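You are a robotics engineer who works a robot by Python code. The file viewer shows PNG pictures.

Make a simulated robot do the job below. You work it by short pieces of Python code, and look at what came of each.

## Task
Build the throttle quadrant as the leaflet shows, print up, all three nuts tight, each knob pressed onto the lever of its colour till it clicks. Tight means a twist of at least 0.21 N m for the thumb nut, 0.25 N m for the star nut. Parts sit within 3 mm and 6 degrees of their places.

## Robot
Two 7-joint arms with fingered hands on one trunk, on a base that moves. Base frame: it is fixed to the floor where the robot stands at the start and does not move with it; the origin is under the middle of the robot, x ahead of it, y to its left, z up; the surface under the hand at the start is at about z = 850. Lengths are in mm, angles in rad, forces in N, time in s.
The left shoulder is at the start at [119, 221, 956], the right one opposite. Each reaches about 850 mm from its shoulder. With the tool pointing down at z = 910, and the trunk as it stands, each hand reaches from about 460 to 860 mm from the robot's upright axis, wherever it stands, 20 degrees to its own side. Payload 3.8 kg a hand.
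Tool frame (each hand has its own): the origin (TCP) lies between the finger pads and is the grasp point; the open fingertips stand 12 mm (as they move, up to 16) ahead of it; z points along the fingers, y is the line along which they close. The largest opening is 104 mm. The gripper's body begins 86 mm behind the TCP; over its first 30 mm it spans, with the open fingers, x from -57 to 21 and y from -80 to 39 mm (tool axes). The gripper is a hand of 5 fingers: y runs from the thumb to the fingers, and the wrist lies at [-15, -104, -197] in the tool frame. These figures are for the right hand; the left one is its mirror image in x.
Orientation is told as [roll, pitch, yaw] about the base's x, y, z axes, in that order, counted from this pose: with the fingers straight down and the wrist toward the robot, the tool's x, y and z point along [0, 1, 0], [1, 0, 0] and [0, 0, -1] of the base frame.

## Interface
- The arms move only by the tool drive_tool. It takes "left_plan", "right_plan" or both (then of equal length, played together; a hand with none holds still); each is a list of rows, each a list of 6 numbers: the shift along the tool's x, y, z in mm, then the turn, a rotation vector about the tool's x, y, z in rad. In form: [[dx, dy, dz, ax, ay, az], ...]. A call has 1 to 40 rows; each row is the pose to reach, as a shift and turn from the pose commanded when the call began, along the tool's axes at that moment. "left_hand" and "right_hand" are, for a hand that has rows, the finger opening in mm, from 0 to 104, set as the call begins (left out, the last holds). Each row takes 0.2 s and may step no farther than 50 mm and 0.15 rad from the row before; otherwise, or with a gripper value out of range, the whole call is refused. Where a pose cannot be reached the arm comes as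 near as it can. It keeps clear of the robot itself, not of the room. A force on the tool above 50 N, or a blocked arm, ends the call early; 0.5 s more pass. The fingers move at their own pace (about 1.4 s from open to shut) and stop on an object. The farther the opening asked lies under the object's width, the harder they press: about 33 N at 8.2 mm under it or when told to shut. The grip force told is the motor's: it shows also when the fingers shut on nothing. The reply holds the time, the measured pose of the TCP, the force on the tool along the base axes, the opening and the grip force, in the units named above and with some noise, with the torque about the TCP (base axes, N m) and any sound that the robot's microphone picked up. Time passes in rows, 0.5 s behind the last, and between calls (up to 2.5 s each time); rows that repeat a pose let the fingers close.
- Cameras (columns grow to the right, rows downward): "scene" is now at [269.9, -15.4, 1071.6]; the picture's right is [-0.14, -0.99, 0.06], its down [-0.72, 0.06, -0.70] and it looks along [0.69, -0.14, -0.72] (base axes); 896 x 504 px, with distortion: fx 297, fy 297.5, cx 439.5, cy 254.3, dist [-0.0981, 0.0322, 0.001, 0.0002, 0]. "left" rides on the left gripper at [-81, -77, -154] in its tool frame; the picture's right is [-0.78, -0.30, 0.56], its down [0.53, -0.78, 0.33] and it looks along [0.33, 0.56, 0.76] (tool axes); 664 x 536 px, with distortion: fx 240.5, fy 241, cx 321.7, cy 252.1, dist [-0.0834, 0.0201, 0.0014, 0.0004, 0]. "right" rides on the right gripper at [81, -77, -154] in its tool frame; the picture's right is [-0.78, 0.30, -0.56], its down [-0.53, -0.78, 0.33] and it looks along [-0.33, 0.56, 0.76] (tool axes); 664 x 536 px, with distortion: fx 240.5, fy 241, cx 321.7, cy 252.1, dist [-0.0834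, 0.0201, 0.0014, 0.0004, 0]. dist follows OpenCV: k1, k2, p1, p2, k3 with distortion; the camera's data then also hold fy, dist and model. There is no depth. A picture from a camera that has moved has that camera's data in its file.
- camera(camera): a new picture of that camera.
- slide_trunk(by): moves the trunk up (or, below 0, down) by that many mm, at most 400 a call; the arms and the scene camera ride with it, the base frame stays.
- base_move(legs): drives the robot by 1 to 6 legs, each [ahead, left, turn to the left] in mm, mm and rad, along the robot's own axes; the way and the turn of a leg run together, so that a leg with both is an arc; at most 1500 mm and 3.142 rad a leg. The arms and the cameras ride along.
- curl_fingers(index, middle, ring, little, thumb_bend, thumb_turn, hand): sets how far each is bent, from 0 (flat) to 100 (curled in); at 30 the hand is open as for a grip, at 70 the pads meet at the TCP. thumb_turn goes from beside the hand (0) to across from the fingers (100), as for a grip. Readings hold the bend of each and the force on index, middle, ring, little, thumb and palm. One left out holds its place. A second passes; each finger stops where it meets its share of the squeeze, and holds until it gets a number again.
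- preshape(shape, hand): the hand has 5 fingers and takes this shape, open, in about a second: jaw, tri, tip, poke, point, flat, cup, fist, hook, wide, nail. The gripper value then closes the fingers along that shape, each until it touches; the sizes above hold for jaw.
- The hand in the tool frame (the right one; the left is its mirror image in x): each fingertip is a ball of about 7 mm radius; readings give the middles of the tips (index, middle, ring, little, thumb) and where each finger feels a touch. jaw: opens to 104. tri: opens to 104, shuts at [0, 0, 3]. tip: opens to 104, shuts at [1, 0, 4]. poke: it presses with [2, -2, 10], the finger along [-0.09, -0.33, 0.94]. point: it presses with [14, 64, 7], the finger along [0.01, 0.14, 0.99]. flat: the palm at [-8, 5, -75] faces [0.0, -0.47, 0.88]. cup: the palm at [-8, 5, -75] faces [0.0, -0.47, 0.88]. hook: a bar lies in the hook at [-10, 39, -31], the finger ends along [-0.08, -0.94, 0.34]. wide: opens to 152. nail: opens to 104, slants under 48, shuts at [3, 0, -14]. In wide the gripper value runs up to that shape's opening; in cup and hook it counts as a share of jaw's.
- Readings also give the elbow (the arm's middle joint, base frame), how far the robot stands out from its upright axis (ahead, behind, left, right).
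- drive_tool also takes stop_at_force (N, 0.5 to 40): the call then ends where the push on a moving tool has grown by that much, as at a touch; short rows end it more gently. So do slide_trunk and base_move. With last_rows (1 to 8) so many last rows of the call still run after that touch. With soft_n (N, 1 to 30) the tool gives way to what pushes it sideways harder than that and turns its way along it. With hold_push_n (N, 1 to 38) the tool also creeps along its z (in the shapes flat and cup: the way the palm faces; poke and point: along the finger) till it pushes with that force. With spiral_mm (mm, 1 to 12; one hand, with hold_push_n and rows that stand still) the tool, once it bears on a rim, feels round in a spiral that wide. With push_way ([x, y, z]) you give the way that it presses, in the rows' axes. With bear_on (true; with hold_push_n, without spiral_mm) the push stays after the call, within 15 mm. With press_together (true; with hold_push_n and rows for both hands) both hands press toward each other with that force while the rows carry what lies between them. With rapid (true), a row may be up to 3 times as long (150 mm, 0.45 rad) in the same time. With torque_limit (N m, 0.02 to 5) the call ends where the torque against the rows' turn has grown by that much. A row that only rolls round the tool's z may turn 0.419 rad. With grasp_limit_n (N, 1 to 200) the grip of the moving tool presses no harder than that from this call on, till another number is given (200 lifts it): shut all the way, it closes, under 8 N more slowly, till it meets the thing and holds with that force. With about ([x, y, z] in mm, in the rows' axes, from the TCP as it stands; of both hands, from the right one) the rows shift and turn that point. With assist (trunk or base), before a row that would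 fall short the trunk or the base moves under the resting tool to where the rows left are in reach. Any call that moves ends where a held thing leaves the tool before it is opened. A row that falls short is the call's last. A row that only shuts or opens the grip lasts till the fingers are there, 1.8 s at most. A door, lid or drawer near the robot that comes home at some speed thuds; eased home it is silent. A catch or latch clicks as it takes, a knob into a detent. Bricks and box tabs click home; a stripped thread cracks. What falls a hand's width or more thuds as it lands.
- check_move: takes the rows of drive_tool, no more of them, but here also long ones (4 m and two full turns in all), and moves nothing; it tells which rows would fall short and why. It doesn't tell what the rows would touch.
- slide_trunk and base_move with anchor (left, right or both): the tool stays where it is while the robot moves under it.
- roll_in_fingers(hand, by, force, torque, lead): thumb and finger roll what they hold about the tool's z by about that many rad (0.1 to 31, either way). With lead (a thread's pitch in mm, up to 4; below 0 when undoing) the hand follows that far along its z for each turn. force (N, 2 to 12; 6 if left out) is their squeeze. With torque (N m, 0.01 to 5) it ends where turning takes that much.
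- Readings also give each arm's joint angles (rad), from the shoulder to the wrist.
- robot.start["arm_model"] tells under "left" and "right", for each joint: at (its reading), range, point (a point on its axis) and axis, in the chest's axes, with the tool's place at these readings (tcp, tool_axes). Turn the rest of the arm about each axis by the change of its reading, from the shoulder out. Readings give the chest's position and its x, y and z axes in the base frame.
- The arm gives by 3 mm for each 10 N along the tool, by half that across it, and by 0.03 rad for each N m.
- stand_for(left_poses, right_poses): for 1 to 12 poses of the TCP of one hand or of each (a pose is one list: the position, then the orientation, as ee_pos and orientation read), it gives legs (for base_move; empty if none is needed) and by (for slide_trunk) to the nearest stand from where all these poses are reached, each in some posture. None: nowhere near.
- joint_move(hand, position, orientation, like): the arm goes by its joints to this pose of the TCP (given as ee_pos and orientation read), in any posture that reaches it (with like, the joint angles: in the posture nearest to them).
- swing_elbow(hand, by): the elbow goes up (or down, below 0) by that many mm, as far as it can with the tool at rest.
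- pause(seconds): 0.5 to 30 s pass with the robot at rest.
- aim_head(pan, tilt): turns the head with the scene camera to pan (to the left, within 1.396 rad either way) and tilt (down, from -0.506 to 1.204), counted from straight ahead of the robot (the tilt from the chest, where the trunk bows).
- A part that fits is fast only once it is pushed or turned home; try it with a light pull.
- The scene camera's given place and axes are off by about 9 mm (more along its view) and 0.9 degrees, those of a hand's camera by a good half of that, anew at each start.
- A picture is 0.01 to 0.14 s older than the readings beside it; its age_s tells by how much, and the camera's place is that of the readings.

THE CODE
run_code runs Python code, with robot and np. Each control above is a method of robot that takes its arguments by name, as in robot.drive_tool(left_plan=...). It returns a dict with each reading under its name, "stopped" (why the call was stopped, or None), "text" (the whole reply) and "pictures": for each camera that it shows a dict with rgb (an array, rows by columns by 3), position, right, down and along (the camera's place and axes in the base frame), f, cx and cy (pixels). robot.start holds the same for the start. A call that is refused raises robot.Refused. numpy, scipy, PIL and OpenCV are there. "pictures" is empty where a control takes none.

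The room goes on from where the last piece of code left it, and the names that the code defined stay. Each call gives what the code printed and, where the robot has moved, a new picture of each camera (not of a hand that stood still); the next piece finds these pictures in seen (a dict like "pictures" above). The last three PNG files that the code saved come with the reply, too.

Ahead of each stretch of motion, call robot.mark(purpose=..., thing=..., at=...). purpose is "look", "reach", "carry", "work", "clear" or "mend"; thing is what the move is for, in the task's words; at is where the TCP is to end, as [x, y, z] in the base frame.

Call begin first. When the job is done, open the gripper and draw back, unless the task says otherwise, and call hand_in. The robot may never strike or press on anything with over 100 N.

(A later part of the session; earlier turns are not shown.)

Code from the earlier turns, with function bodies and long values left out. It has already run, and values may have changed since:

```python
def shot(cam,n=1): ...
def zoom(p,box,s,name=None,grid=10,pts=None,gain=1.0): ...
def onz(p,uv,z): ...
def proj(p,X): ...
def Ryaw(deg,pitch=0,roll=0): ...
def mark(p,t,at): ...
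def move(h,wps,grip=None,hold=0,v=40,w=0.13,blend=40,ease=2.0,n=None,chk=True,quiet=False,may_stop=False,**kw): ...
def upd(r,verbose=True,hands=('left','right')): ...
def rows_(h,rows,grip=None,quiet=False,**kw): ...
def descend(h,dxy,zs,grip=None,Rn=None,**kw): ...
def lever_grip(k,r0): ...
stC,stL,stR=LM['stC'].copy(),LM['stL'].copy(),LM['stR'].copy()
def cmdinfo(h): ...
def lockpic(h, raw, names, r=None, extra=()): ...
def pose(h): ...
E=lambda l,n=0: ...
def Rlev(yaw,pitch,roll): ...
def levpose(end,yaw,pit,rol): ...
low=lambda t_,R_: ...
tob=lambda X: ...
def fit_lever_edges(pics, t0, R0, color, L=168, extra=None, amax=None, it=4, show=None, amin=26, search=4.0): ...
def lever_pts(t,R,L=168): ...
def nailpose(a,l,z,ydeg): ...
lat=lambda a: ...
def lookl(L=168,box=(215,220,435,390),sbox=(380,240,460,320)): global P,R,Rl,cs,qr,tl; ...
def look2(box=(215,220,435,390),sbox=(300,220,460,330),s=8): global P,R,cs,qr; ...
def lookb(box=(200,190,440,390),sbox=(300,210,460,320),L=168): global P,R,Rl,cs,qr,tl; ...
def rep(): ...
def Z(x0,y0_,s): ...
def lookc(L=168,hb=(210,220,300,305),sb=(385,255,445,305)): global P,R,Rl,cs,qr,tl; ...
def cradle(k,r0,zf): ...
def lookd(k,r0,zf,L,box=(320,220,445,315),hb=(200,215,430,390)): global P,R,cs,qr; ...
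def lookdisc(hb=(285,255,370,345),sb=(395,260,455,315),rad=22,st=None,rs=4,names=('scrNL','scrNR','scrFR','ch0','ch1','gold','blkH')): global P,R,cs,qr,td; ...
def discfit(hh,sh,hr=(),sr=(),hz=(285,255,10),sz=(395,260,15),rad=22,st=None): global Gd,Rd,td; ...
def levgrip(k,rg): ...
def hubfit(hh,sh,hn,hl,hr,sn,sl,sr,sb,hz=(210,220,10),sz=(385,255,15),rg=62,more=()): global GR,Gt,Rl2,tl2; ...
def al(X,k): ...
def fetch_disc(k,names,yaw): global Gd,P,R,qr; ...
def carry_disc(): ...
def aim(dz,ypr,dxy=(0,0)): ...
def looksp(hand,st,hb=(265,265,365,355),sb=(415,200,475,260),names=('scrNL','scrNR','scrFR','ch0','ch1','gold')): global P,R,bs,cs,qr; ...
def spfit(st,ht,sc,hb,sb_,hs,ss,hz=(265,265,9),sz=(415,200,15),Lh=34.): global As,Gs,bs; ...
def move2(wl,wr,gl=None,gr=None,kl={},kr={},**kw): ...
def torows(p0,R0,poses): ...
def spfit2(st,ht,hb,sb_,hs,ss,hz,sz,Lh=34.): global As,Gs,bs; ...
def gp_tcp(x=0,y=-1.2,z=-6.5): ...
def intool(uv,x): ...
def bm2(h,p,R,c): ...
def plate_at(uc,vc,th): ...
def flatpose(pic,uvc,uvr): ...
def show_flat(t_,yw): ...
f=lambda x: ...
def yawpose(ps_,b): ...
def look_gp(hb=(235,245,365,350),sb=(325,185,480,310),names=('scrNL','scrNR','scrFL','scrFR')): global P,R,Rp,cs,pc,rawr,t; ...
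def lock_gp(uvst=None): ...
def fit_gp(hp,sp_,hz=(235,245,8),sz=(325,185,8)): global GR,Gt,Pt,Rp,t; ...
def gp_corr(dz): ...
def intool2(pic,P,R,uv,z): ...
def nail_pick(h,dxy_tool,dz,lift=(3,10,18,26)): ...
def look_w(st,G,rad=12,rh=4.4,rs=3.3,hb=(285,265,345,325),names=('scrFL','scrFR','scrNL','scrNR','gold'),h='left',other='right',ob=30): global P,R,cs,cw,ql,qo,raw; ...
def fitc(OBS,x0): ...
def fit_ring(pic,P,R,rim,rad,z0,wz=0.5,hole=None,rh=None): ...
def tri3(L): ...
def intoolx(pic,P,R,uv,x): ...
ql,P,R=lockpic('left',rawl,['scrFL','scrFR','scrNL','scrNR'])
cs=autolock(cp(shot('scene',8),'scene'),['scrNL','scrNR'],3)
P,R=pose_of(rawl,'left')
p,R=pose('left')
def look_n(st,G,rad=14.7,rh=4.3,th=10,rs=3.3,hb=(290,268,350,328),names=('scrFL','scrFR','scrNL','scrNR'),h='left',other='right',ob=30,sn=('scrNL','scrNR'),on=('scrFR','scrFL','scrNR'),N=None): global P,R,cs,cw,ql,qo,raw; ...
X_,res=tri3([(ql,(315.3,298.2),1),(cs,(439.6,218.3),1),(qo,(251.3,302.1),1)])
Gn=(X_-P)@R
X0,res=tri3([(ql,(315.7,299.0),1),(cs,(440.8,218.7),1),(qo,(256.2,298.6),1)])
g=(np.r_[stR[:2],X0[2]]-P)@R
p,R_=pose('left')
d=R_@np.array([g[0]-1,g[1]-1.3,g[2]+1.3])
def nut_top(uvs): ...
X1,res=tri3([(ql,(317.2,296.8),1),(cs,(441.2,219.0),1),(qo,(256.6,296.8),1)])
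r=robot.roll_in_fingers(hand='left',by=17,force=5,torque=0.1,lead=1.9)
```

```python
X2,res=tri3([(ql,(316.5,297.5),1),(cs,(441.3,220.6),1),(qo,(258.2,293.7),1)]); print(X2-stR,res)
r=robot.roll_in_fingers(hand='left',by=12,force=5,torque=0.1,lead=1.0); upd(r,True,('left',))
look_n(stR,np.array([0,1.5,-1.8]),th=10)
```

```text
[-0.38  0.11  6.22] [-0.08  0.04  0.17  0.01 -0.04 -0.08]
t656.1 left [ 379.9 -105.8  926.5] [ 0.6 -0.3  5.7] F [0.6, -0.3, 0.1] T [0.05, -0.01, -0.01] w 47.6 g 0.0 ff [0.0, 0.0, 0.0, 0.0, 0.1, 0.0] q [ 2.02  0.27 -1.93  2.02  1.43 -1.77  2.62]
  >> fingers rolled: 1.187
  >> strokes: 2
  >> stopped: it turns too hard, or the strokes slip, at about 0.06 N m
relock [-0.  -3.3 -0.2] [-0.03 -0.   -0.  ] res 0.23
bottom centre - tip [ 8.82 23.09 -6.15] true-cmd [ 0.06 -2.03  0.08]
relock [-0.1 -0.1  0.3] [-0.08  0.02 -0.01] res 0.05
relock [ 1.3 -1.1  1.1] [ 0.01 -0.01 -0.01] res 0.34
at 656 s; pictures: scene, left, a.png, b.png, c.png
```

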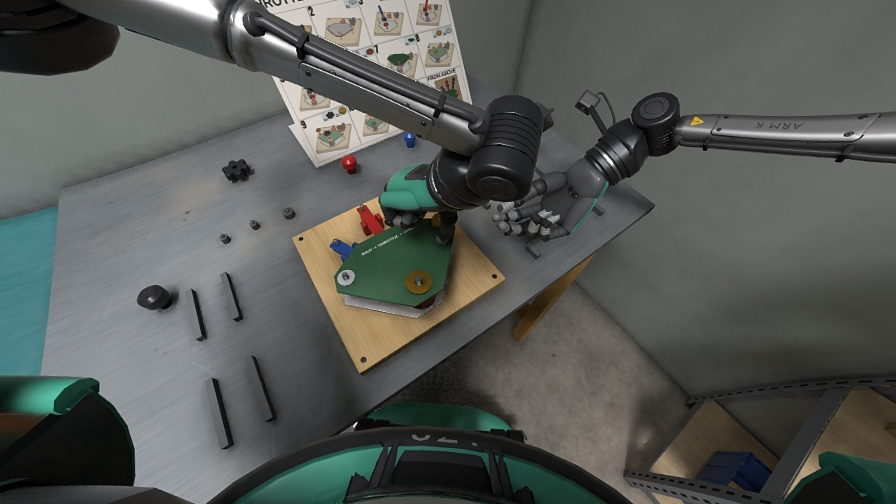

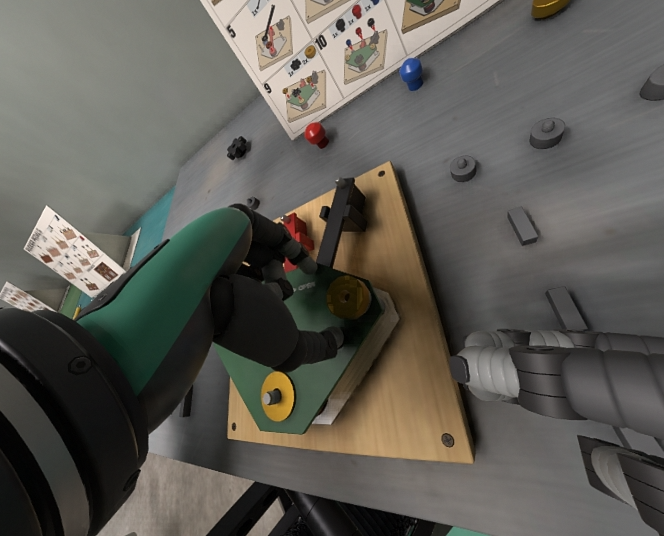

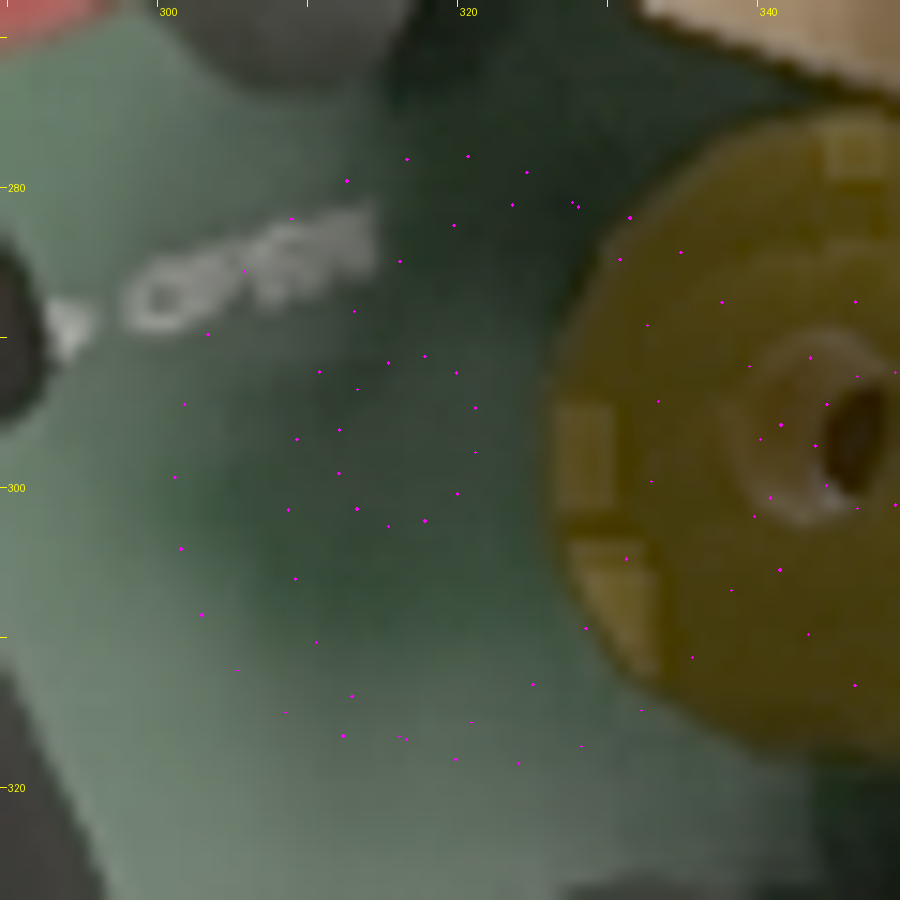

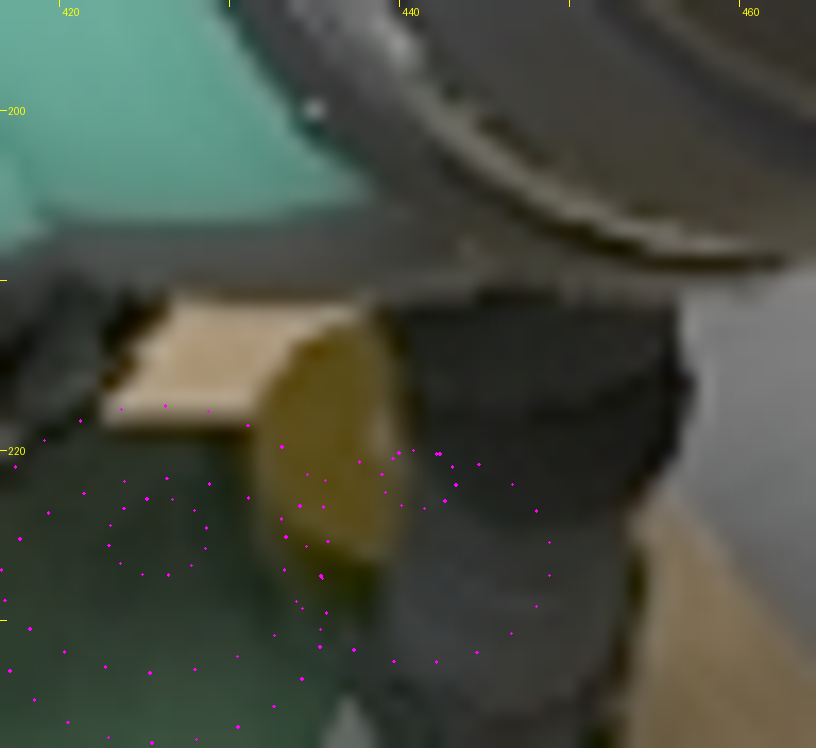

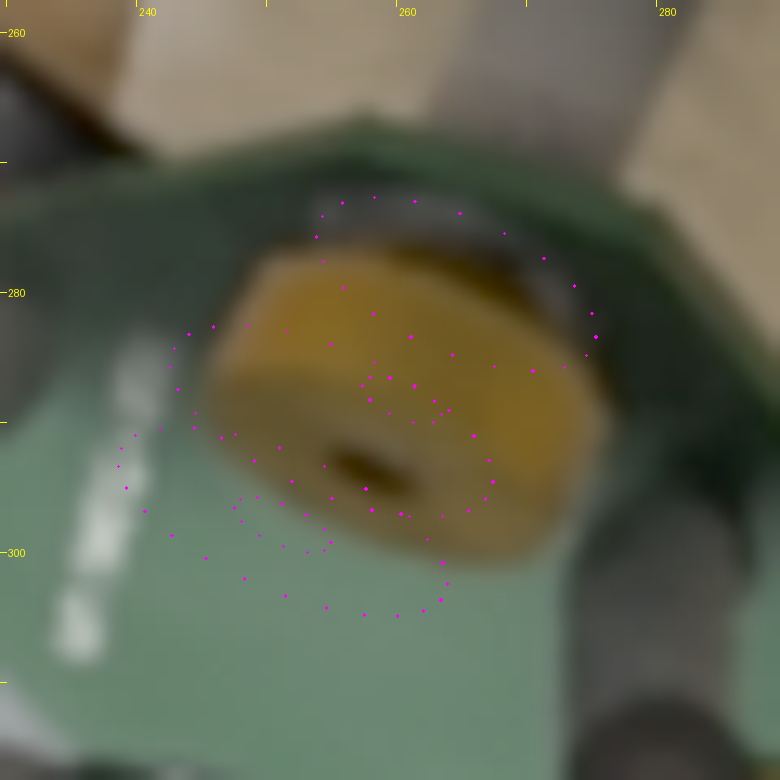

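```python
off=P-pose('left')[0]; p,R_=pose('left'); Rt0=Ryaw(3)
tc=np.r_[stR[:2],930.0]-Rt0@np.array([1,2.5,-1.6])-np.r_[off[:2]*.8,0.3]; print(tc)
mark('mend','thumb nut',tc)
r=move('left',[(tc+[0,0,8],Rt0)],v=10,quiet=True)
r=upd(robot.preshape(shape='tri',hand='left'),False)
r=move('left',[(tc,Rt0)],grip=40,n=4,hold=2)
print(cmdinfo('left')[2][[0,1,4]].round(1))
look_n(stR,np.array([1,2.5,-1.6]),th=10)
```

```text
[ 370.3 -130.1  928.1]
t660.1 left [ 370.3 -131.1  928.3] [0.1 0.1 3.1] F [0.6, 0.1, -0.1] T [0.0, -0.01, -0.01] w 40.2 g 0.2 ff [0.0, 0.0, 0.0, 0.0, 0.1, 0.1] q [ 2.01  0.22 -1.91  1.96  1.41 -1.76  2.57]
  >> left_mean force: [-0.12, 0.15, 0.22]
  >> right_mean force: [-0.32, 0.07, 0.42]
  >> left joints allow a turn about the tool's z of: [1.92, -1.222]
[[ -9.   27.3   3.5]
 [  9.1  26.3   3.5]
 [  0.1 -28.2   2.5]]
relock [ 1.  -1.3 -0.3] [-0.01 -0.01 -0.01] res 0.08
bottom centre - tip [ 0.11  0.83 -3.68] true-cmd [ 0.03 -0.98  0.37]
relock [-0.2 -0.   0.3] [-0.07  0.04  0.  ] res 0.06
relock [ 1.1 -0.9  1.3] [ 0.01 -0.01 -0.  ] res 0.38
at 660 s; pictures: scene, left, a.png, b.png, c.png
```

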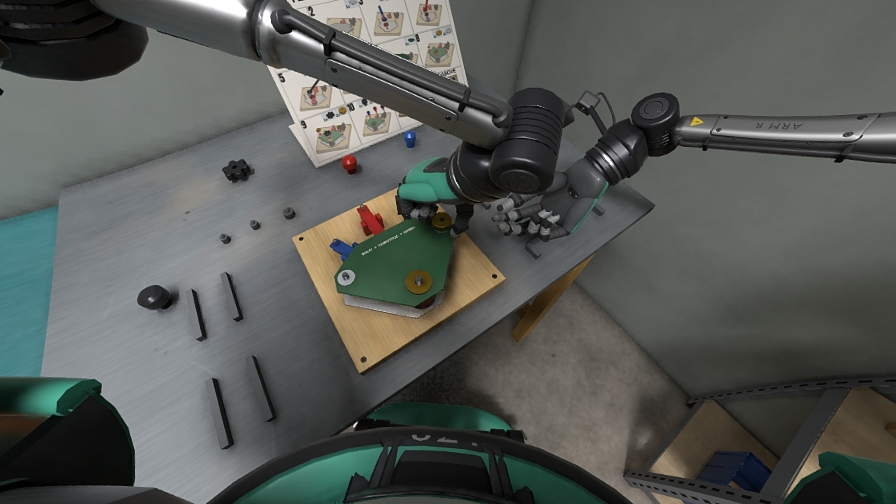

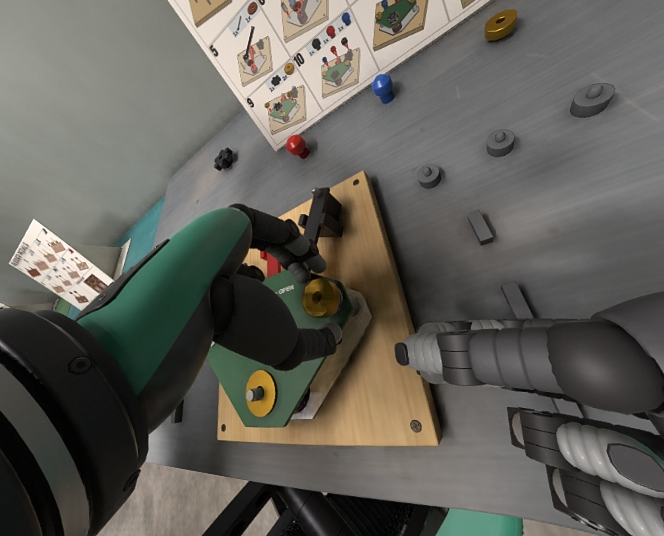

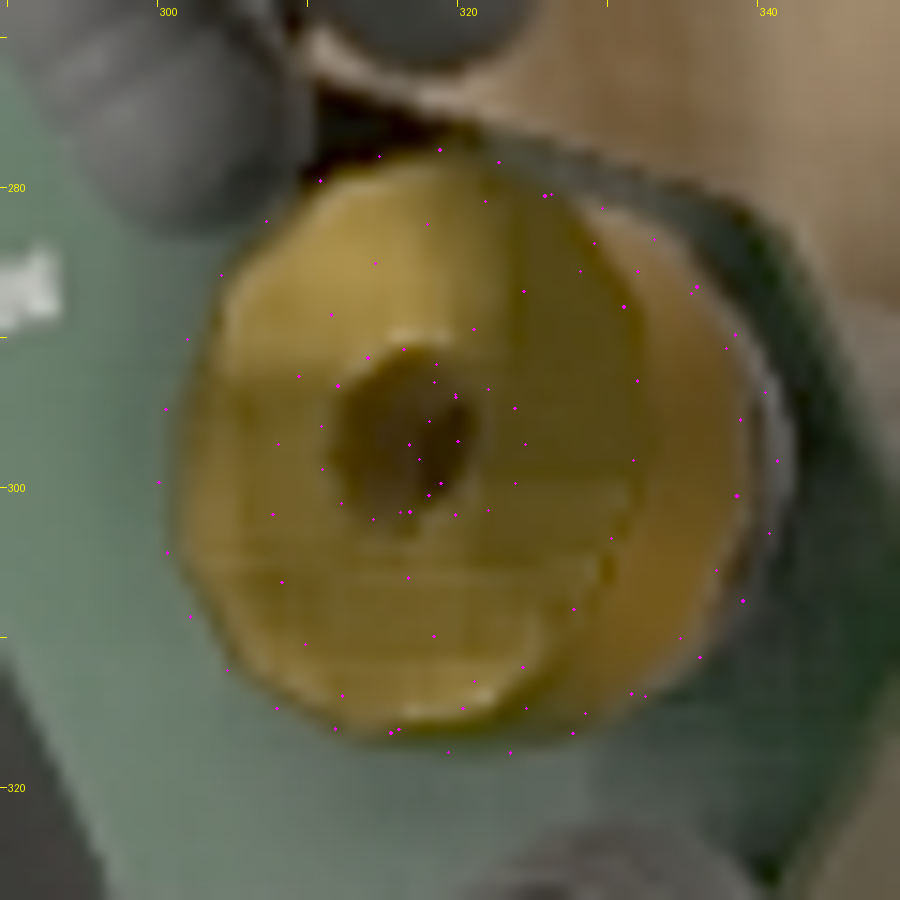

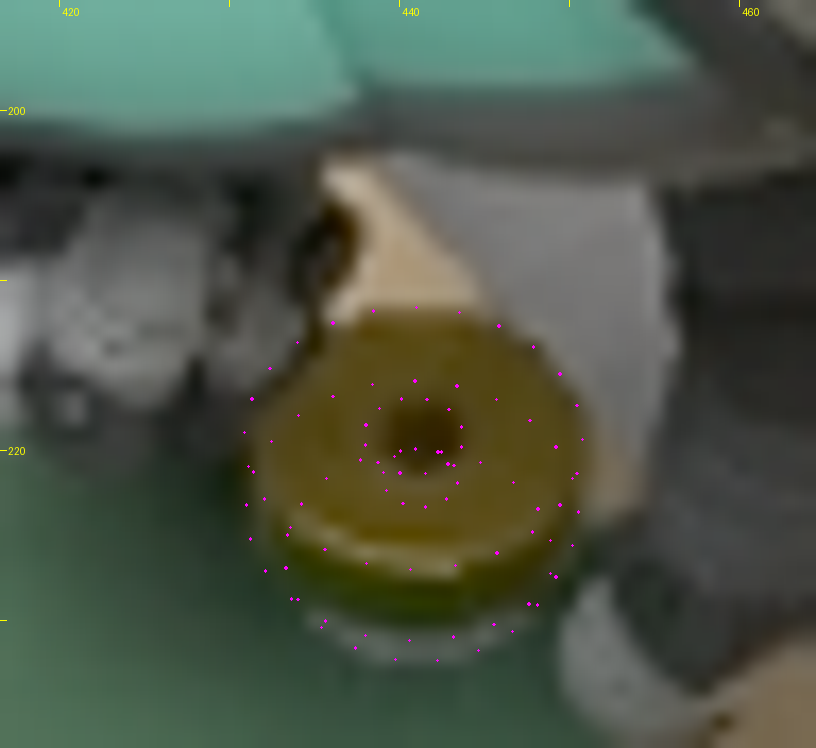

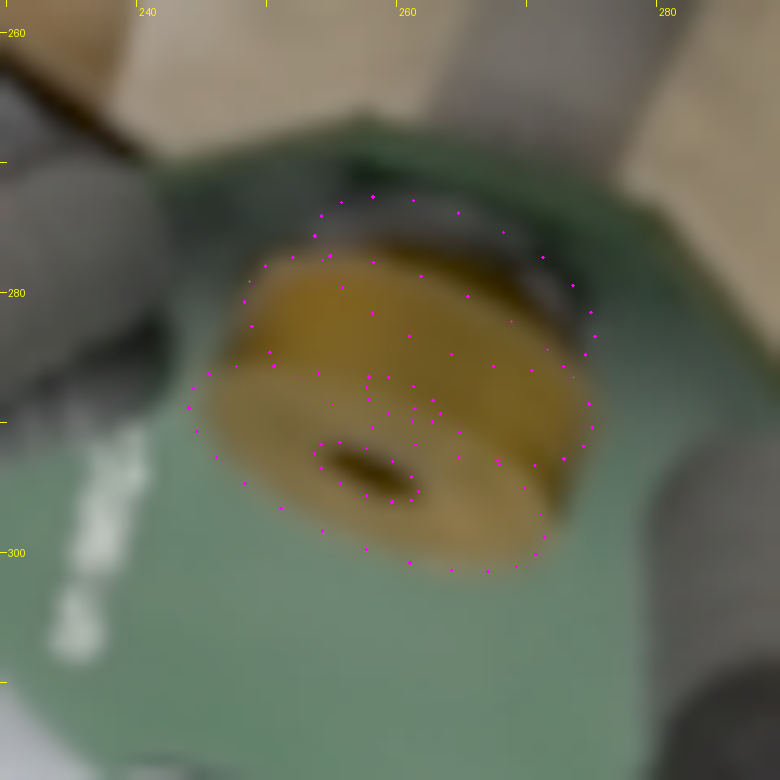

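```python
import linecache
p,R_=pose('left'); print(p, cmdinfo('left')[2].round(1))
mark('work','thumb nut',p)
r=rows_('left',torows(p,R_,[(p+[0,-0.6,0],R_)]*5),grip=0,grasp_limit_n=200)
print(cmdinfo('left')[2].round(1)); print(r['text'])
look_n(stR,np.array([1,2.0,-1.6]),th=10)
```

```text
[ 370.45 -129.93  928.18] [[ -9.   27.3   3.5]
 [  9.1  26.3   3.5]
 [ 25.1  -6.7 -55.5]
 [ 36.1  -8.2 -62.5]
 [  0.1 -28.2   2.5]]
t662.2 left [ 369.6 -129.8  926.9] [0.  0.1 3.1] F [-2.4, 0.5, -0.3] T [0.0, 0.0, -0.07] w 16.9 g 33.2 ff [17.3, 12.5, 0.0, 0.0, 31.1, 0.0] q [ 2.    0.22 -1.91  1.95  1.41 -1.76  2.57]
  >> left_mean force: [-1.08, 1.57, 0.08]
  >> left_touch: [[-5.8, 13.3, 4.4], [8.3, 10.5, 2.5], -, -, [-0.3, -13.8, 2.8]]
  >> right_mean force: [0.05, -0.14, -0.06]
  >> left joints allow a turn about the tool's z of: [1.92, -1.222]
[[ -6.   17.1   3.5]
 [ 10.   15.3   2.5]
 [ 25.1  -6.7 -64.5]
 [ 36.1  -7.2 -69.5]
 [  1.  -18.2   2.5]]
t: 662.2
left_ee_pos: [369.6, -129.8, 926.9]
left_orientation: [0.0, 0.002, 0.054]
left_ft_force: [-2.4, 0.5, -0.3]
left_mean force: [-1.08, 1.57, 0.08]
left_wrist_torque: [0.0, 0.0, -0.07]
left_gripper_width: 16.9
left_grip_force: 33.2
left_shape: tri
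left_bend: [62.0, 65.0, 100.0, 100.0, 62.0, 100.0]
left_finger forces: [17.3, 12.5, 0.0, 0.0, 31.1, 0.0]
left_fingertips: [[-5.9, 16.3, 4.1], [9.9, 14.9, 3.1], [24.7, -7.4, -63.6], [36.4, -6.8, -68.6], [1.5, -18.3, 2.9]]
left_touch: [[-5.8, 13.3, 4.4], [8.3, 10.5, 2.5], -, -, [-0.3, -13.8, 2.8]]
left_joint angles: [2.005, 0.22, -1.911, 1.953, 1.407, -1.758, 2.571]
left_elbow: [492.1, 91.8, 1234.7]
right_ee_pos: [306.2, -193.9, 945.0]
right_orientation: [0.017, 1.504, -1.966]
right_ft_force: [0.4, 0.2, -0.6]
right_mean force: [0.05, -0.14, -0.06]
right_wrist_torque: [0.01, -0.04, -0.03]
right_gripper_width: 14.2
right_grip_force: 0.1
right_shape: tri
right_bend: [65.0, 65.0, 95.0, 96.0, 64.0, 100.0]
right_finger forces: [0.0, 0.1, 0.1, 0.0, 0.1, 0.0]
right_fingertips: [[9.1, 14.1, 4.1], [-7.7, 14.2, 3.9], [-25.3, -7.3, -55.6], [-36.7, -7.5, -61.3], [1.3, -14.7, 2.7]]
right_joint angles: [1.941, 0.925, -2.143, 1.752, -0.534, 1.061, -1.677]
right_elbow: [-83.9, -309.5, 1187.2]
left joints allow a turn about the tool's z of: [1.92, -1.222]
trunk travel left (down, up): [-235.0, 221.0]
robot x, y, heading: [80.2, 163.4, -0.838]
stands out: [532.0, 383.0, 361.0, 517.0]
chest position: [87.2, 155.9, 1161.5]
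chest axes: [[0.6622, -0.7379, -0.1303], [0.7443, 0.6678, 0.0002], [0.0869, -0.0971, 0.9915]]
head pan, tilt: [0.068, 0.864]
relock [ 0.3 -2.6 -0.5] [-0.03 -0.01 -0.01] res 0.25
bottom centre - tip [-0.99 -0.19 -4.41] true-cmd [-0.61 -1.46 -0.37]
relock [-0.2 -0.   0.3] [-0.06  0.03  0.  ] res 0.05
relock [ 1.1 -0.9  1.3] [ 0.01 -0.01 -0.  ] res 0.37
at 662 s; pictures: scene, left, a.png, b.png, c.png
```

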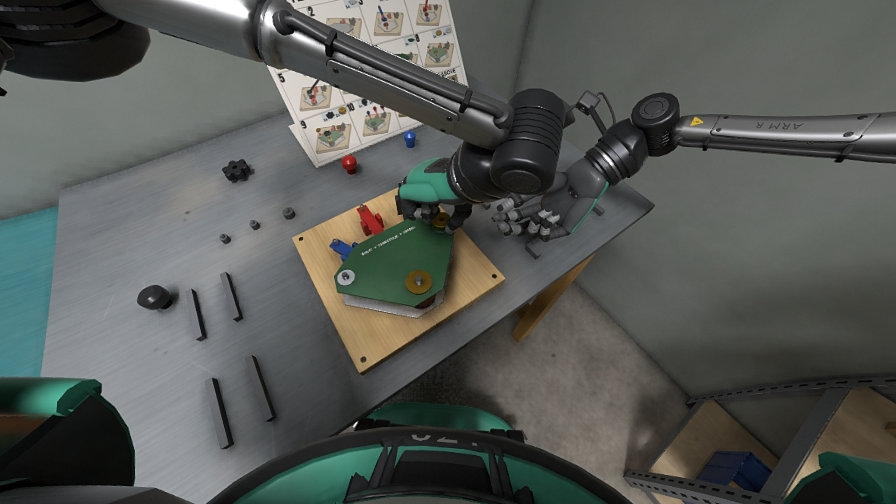

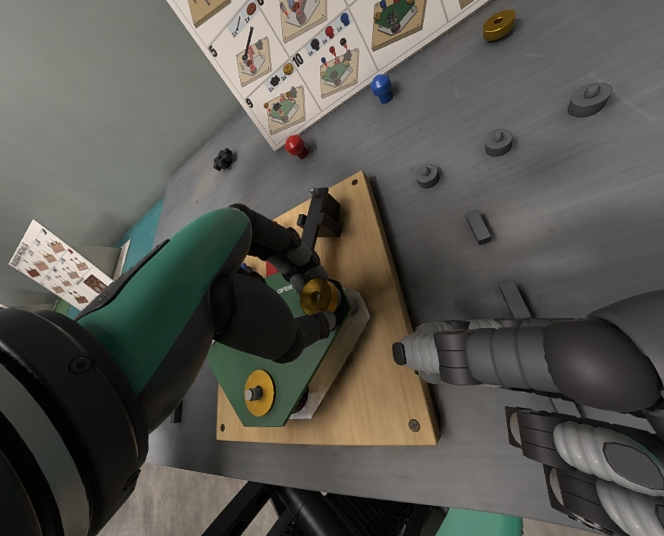

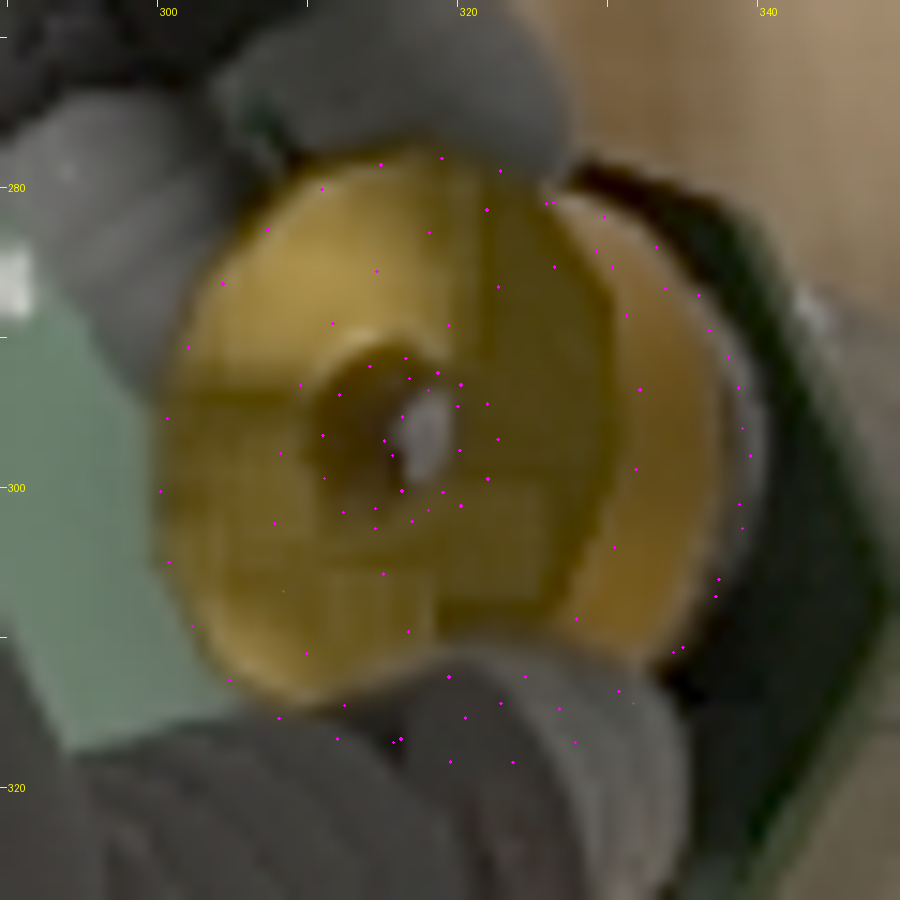

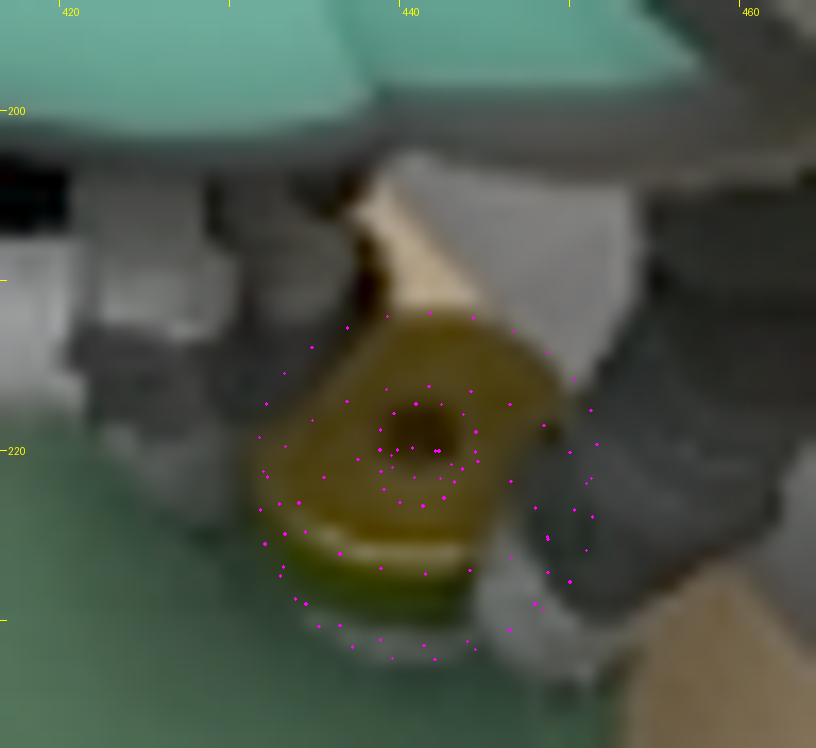

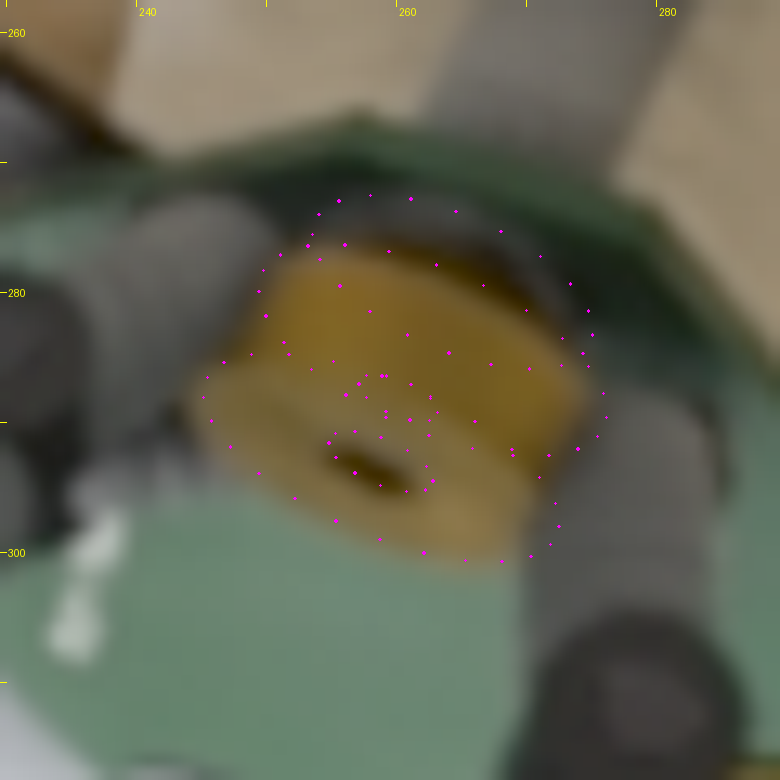

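```python
n=26
r=rows_('left',[[0,0,0,0,0,0.035*(i+1)] for i in range(n)],about=[-0.5,0.6,0],torque_limit=0.29)
print(r['stopped'],r['left_touch'] if 'left_touch' in r else None, r['left_fingertips'])
print([ (robot.camera(camera='left').get('left_wrist_torque')) for _ in range(3)])
look_n(stR,np.array([0,2.0,-2.6]),th=10)
```

```text
t668.7 left [ 371.5 -127.3  928.2] [  0.   -0.1 -48.9] F [2.1, 7.9, -0.4] T [0.02, 0.02, 0.16] w 14.2 g 32.9 ff [17.3, 18.9, 0.0, 0.0, 31.6, 0.0] q [ 2.1   0.52 -2.02  2.26  1.02 -1.29  1.87]
  >> left_touch: [[-10.6, 12.4, 4.2], [5.8, 9.9, 2.7], -, -, [-3.0, -13.5, 2.8]]
  >> left joints allow a turn about the tool's z of: [1.047, -1.571]
None [[-10.6, 12.4, 4.2], [5.8, 9.9, 2.7], None, None, [-3.0, -13.5, 2.8]] [[-14.3, 16.0, 4.0], [8.2, 13.1, 3.1], [25.5, -3.4, -64.9], [37.3, -5.1, -69.7], [-2.6, -17.1, 2.5]]
[None, None, None]
relock [-0.1  0.5  1. ] [ 0.01 -0.01  0.02] res 0.32
bottom centre - tip [ 0.17  2.93 -1.96] true-cmd [0.58 4.07 0.82]
relock [-0.1  0.   0.3] [-0.06  0.03  0.  ] res 0.06
relock [ 3.1 -2.2  0.8] [-0.   -0.02 -0.04] res 0.26
at 669 s; pictures: scene, left, a.png, b.png, c.png
```

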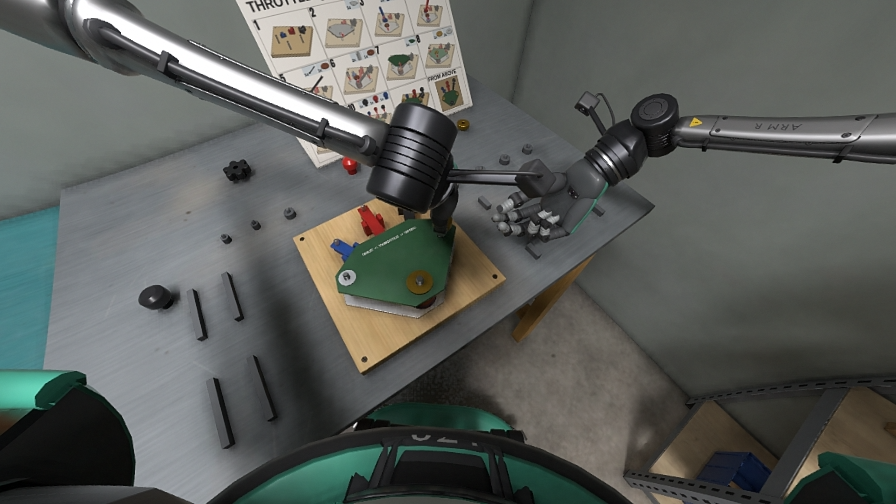

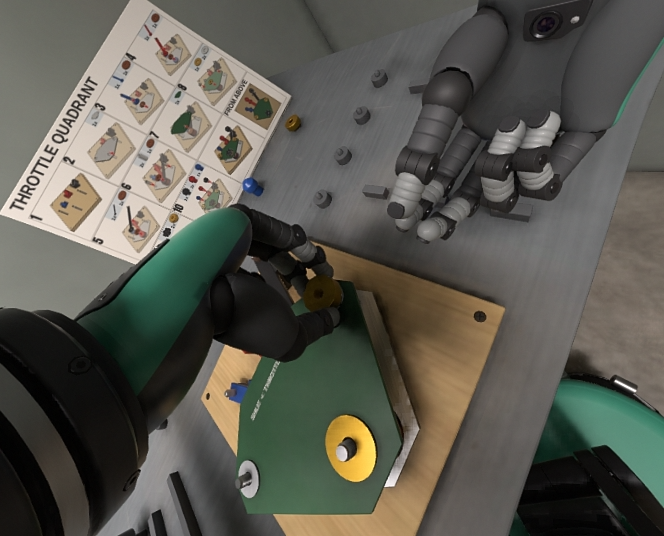

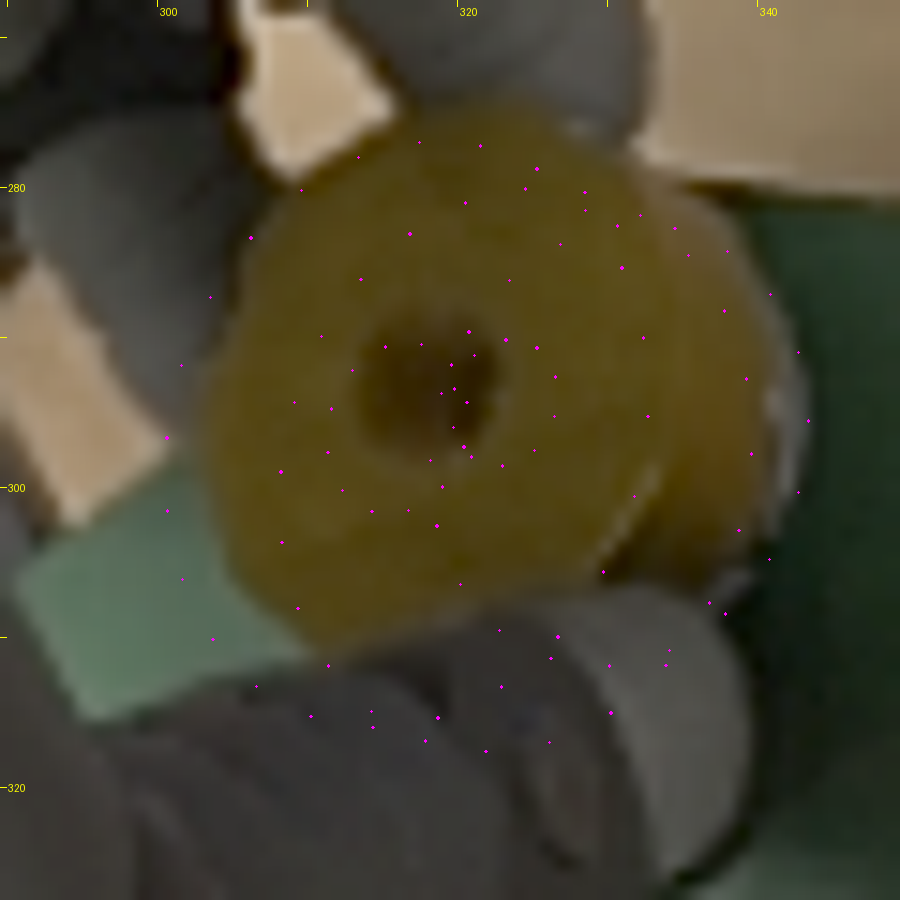

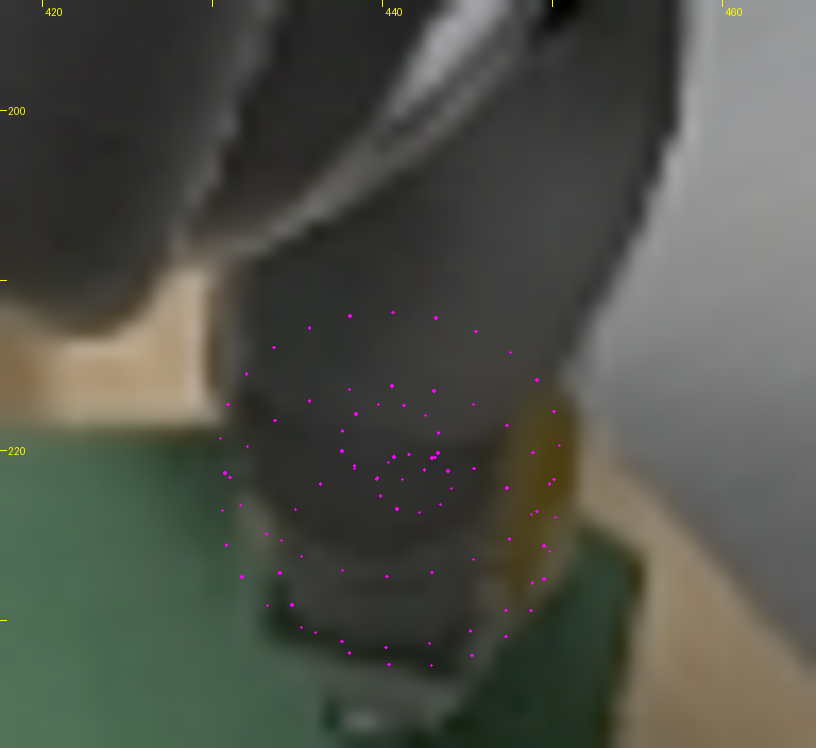

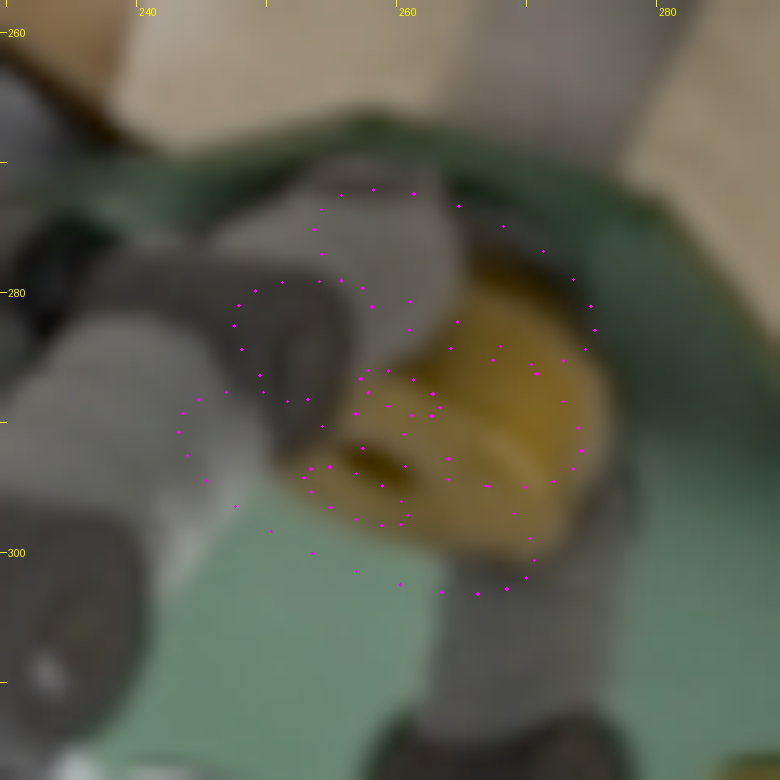

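```python
import cv2
from PIL import Image
def topview(pic,c,half=20,s=20,gain=1.8):
    g=(np.arange(2*half*s)+.5)/s-half; X,Y=np.meshgrid(g,g)
    Pw=np.c_[c[0]-Y.ravel(),c[1]-X.ravel(),np.full(X.size,c[2])]
    uv=proj(pic,Pw).astype(np.float32); im=cv2.remap(np.asarray(pic['rgb']).astype(np.float32),uv[:,0].reshape(X.shape),uv[:,1].reshape(X.shape),cv2.INTER_CUBIC)
    return np.clip(im*gain,0,255).astype(np.uint8)
raw=shot('left',16); ql,P,R=lockpic('left',raw,['scrFL','scrFR','scrNL','scrNR']); A0=ql
ro=shot('right',16); B0,_,_=lockpic('right',ro,['scrFR','scrFL','scrNR'])
c0=onz(ql,(318.0,293.3),930); print(c0)
Image.fromarray(topview(ql,c0)).save('a.png')
zoom(B0,(238,268,284,310),20,'b.png',gain=2.0)
```

```text
relock [-0.1  0.5  1. ] [ 0.01 -0.01  0.02] res 0.32
relock [ 3.1 -2.2  0.8] [-0.   -0.02 -0.04] res 0.26
[ 373.22 -130.06  930.  ]
at 669 s; pictures: a.png, b.png
```

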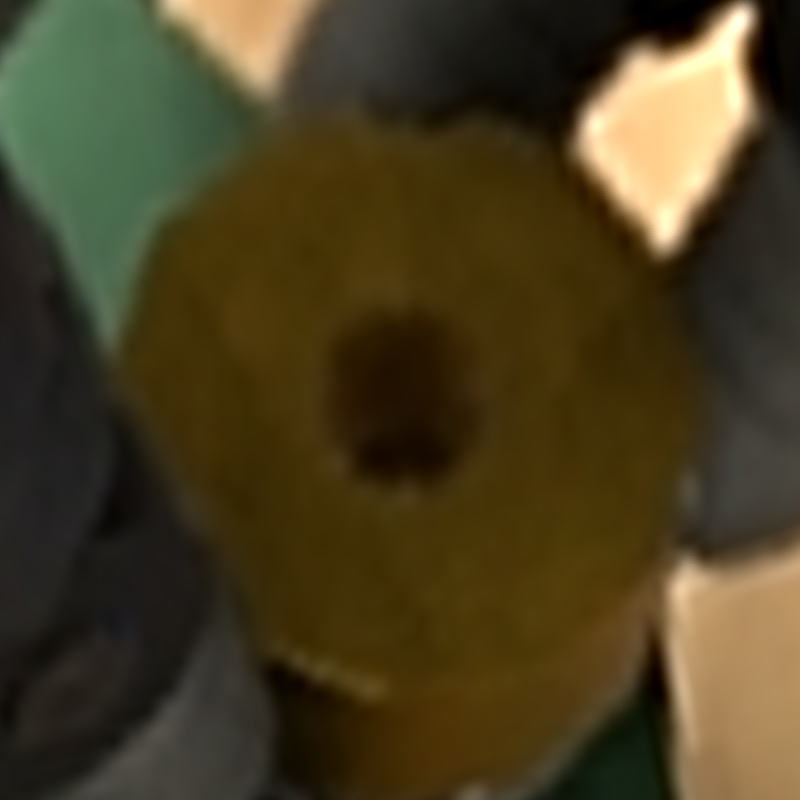

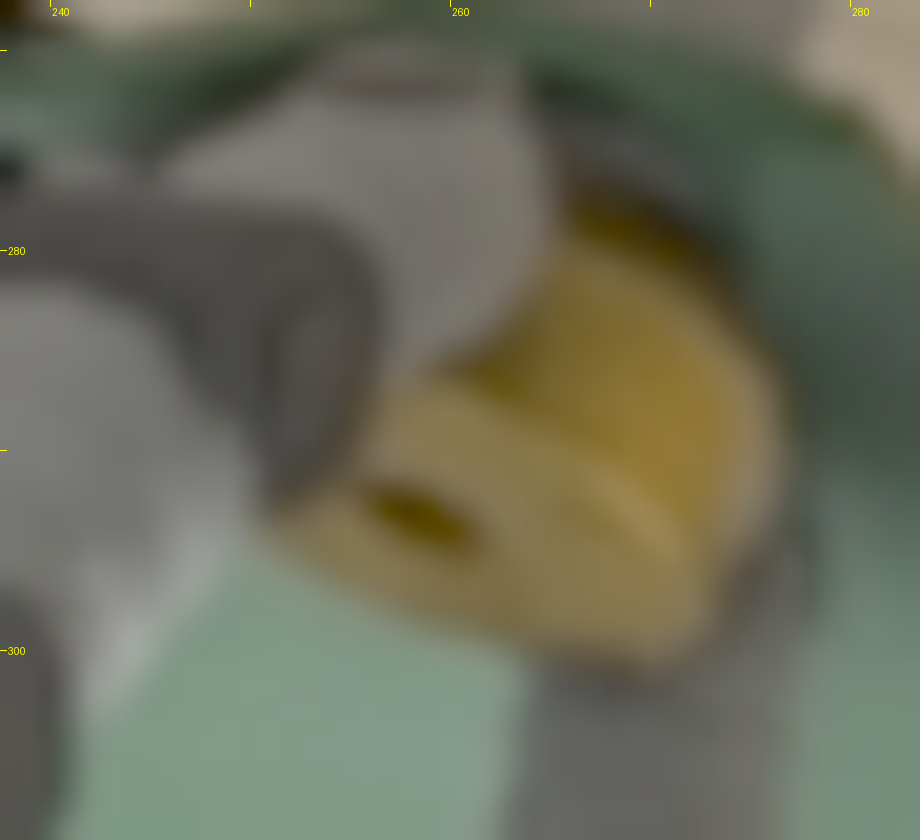

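```python
n=9
rows=[[-2.5*min(1,(i+1)/3),0.8*min(1,(i+1)/3),0,0,0,0.035*i] for i in range(n)]
r=rows_('left',rows,about=[-1.5,0.6,0],torque_limit=0.16)
print(r['stopped'], r['left_fingertips'])
raw=shot('left',16); ql,P,R=lockpic('left',raw,['scrFL','scrFR','scrNL','scrNR']); A1=ql
print(P,pose('left')[0],(np.r_[stR[:2],930]-P)@R)
Image.fromarray(topview(ql,np.r_[stR[:2],930])).save('a.png')
```

```text
t670.8 left [ 372.2 -130.3  928.8] [  0.2   0.1 -64.6] F [4.9, 7.8, -0.7] T [0.03, -0.05, 0.24] w 13.6 g 32.8 ff [14.1, 19.4, 0.1, 0.1, 30.7, 0.1] q [ 2.14  0.61 -2.05  2.29  1.   -1.09  1.59]
  >> left_touch: [[-13.2, 9.0, 3.1], [6.8, 9.6, 2.7], -, -, [-1.3, -14.5, 3.0]]
  >> left joints allow a turn about the tool's z of: [0.698, -1.745]
None [[-15.9, 12.3, 2.7], [10.0, 13.4, 2.8], [25.5, -3.4, -64.9], [37.3, -5.1, -69.7], [-1.0, -19.5, 3.3]]
relock [0.9 1.4 1. ] [ 0.02 -0.01  0.01] res 0.23
[ 372.26 -127.69  928.58] [ 370.06 -132.77  928.32] [-0.77  2.85 -1.41]
at 671 s; pictures: scene, left, a.png
```

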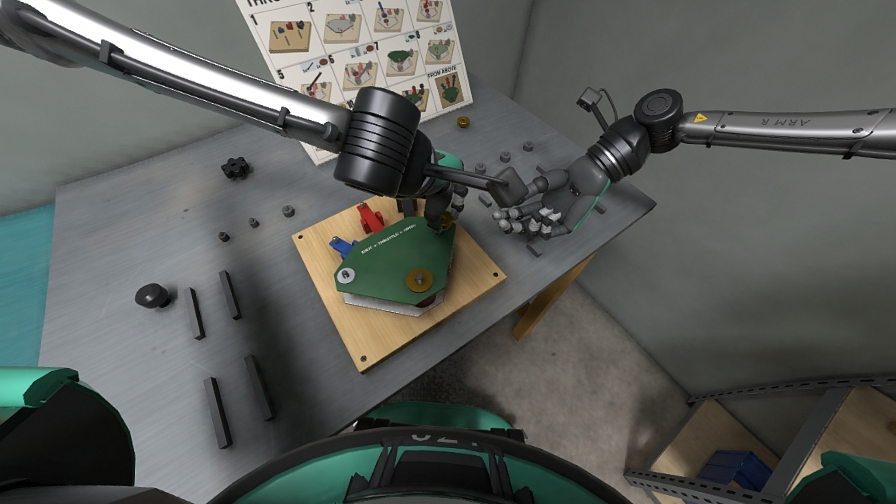

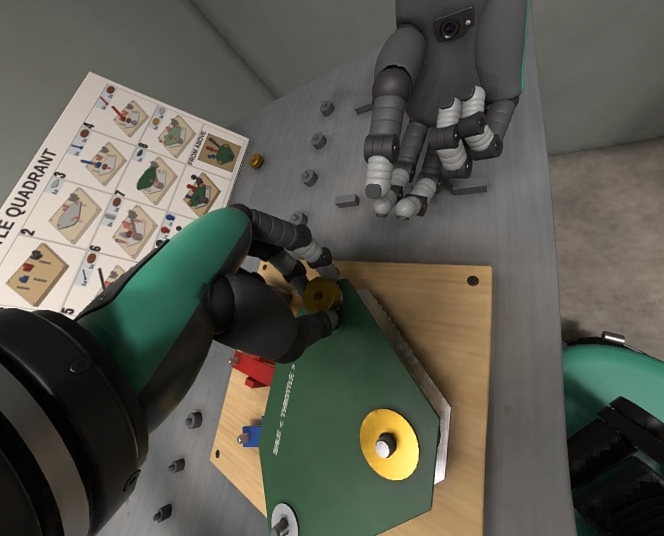

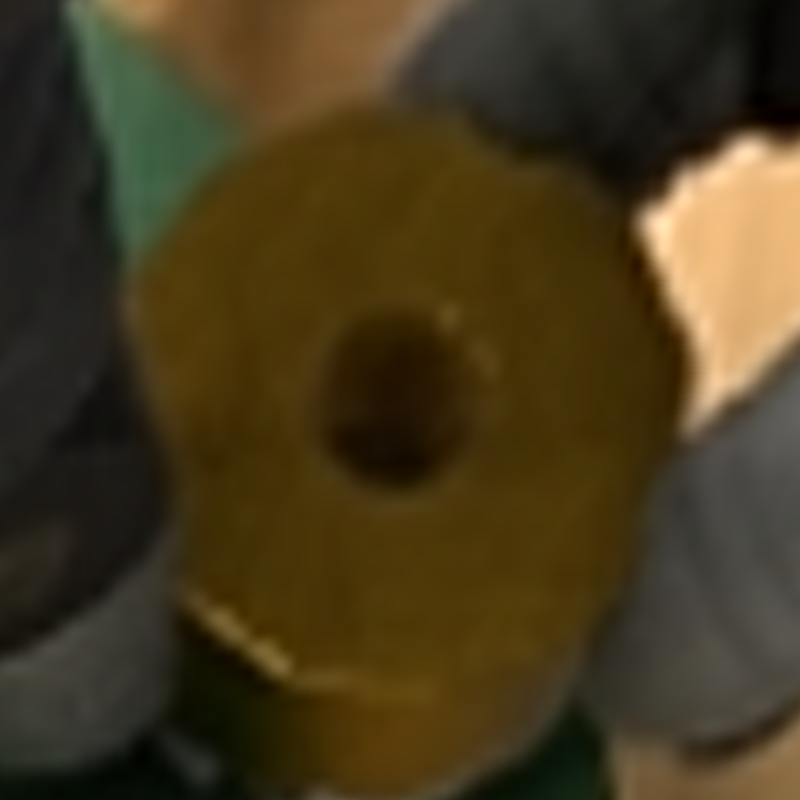

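```python
n=8
rows=[[-1.2*min(1,(i+1)/3),0.6*min(1,(i+1)/3),0,0,0,0.035*(i+1)] for i in range(n)]
r=rows_('left',rows,about=[-1.0,0.3,0],torque_limit=0.12)
print(r['stopped'], r['left_fingertips'])
raw=shot('left',16); ql,P,R=lockpic('left',raw,['scrFL','scrFR','scrNL','scrNR']); A2=ql
print(P,pose('left')[0],(np.r_[stR[:2],930]-P)@R)
Image.fromarray(topview(ql,np.r_[stR[:2],930])).save('a.png')
```

```text
t672.7 left [ 368.9 -132.   927.3] [  0.3   0.1 -80.8] F [-1.1, 4.8, 0.0] T [0.02, -0.06, 0.21] w 16.2 g 32.8 ff [14.9, 14.0, 0.1, 0.1, 33.5, 0.0] q [ 2.14  0.69 -2.08  2.28  1.03 -0.88  1.25]
  >> left_touch: [[-5.2, 11.3, 2.7], [8.1, 10.9, 3.1], -, -, [-1.1, -15.1, 3.0]]
  >> left joints allow a turn about the tool's z of: [3.665, -2.094]
None [[-7.7, 14.5, 3.0], [9.4, 14.7, 3.0], [25.5, -3.4, -64.9], [37.3, -5.1, -69.7], [-1.6, -19.1, 2.4]]
relock [-0.   2.4  0.4] [0.   0.02 0.12] res 1.02
[ 369.57 -129.28  928.91] [ 369.3  -134.14  928.18] [ 2.97  1.81 -1.07]
at 673 s; pictures: scene, left, a.png
```

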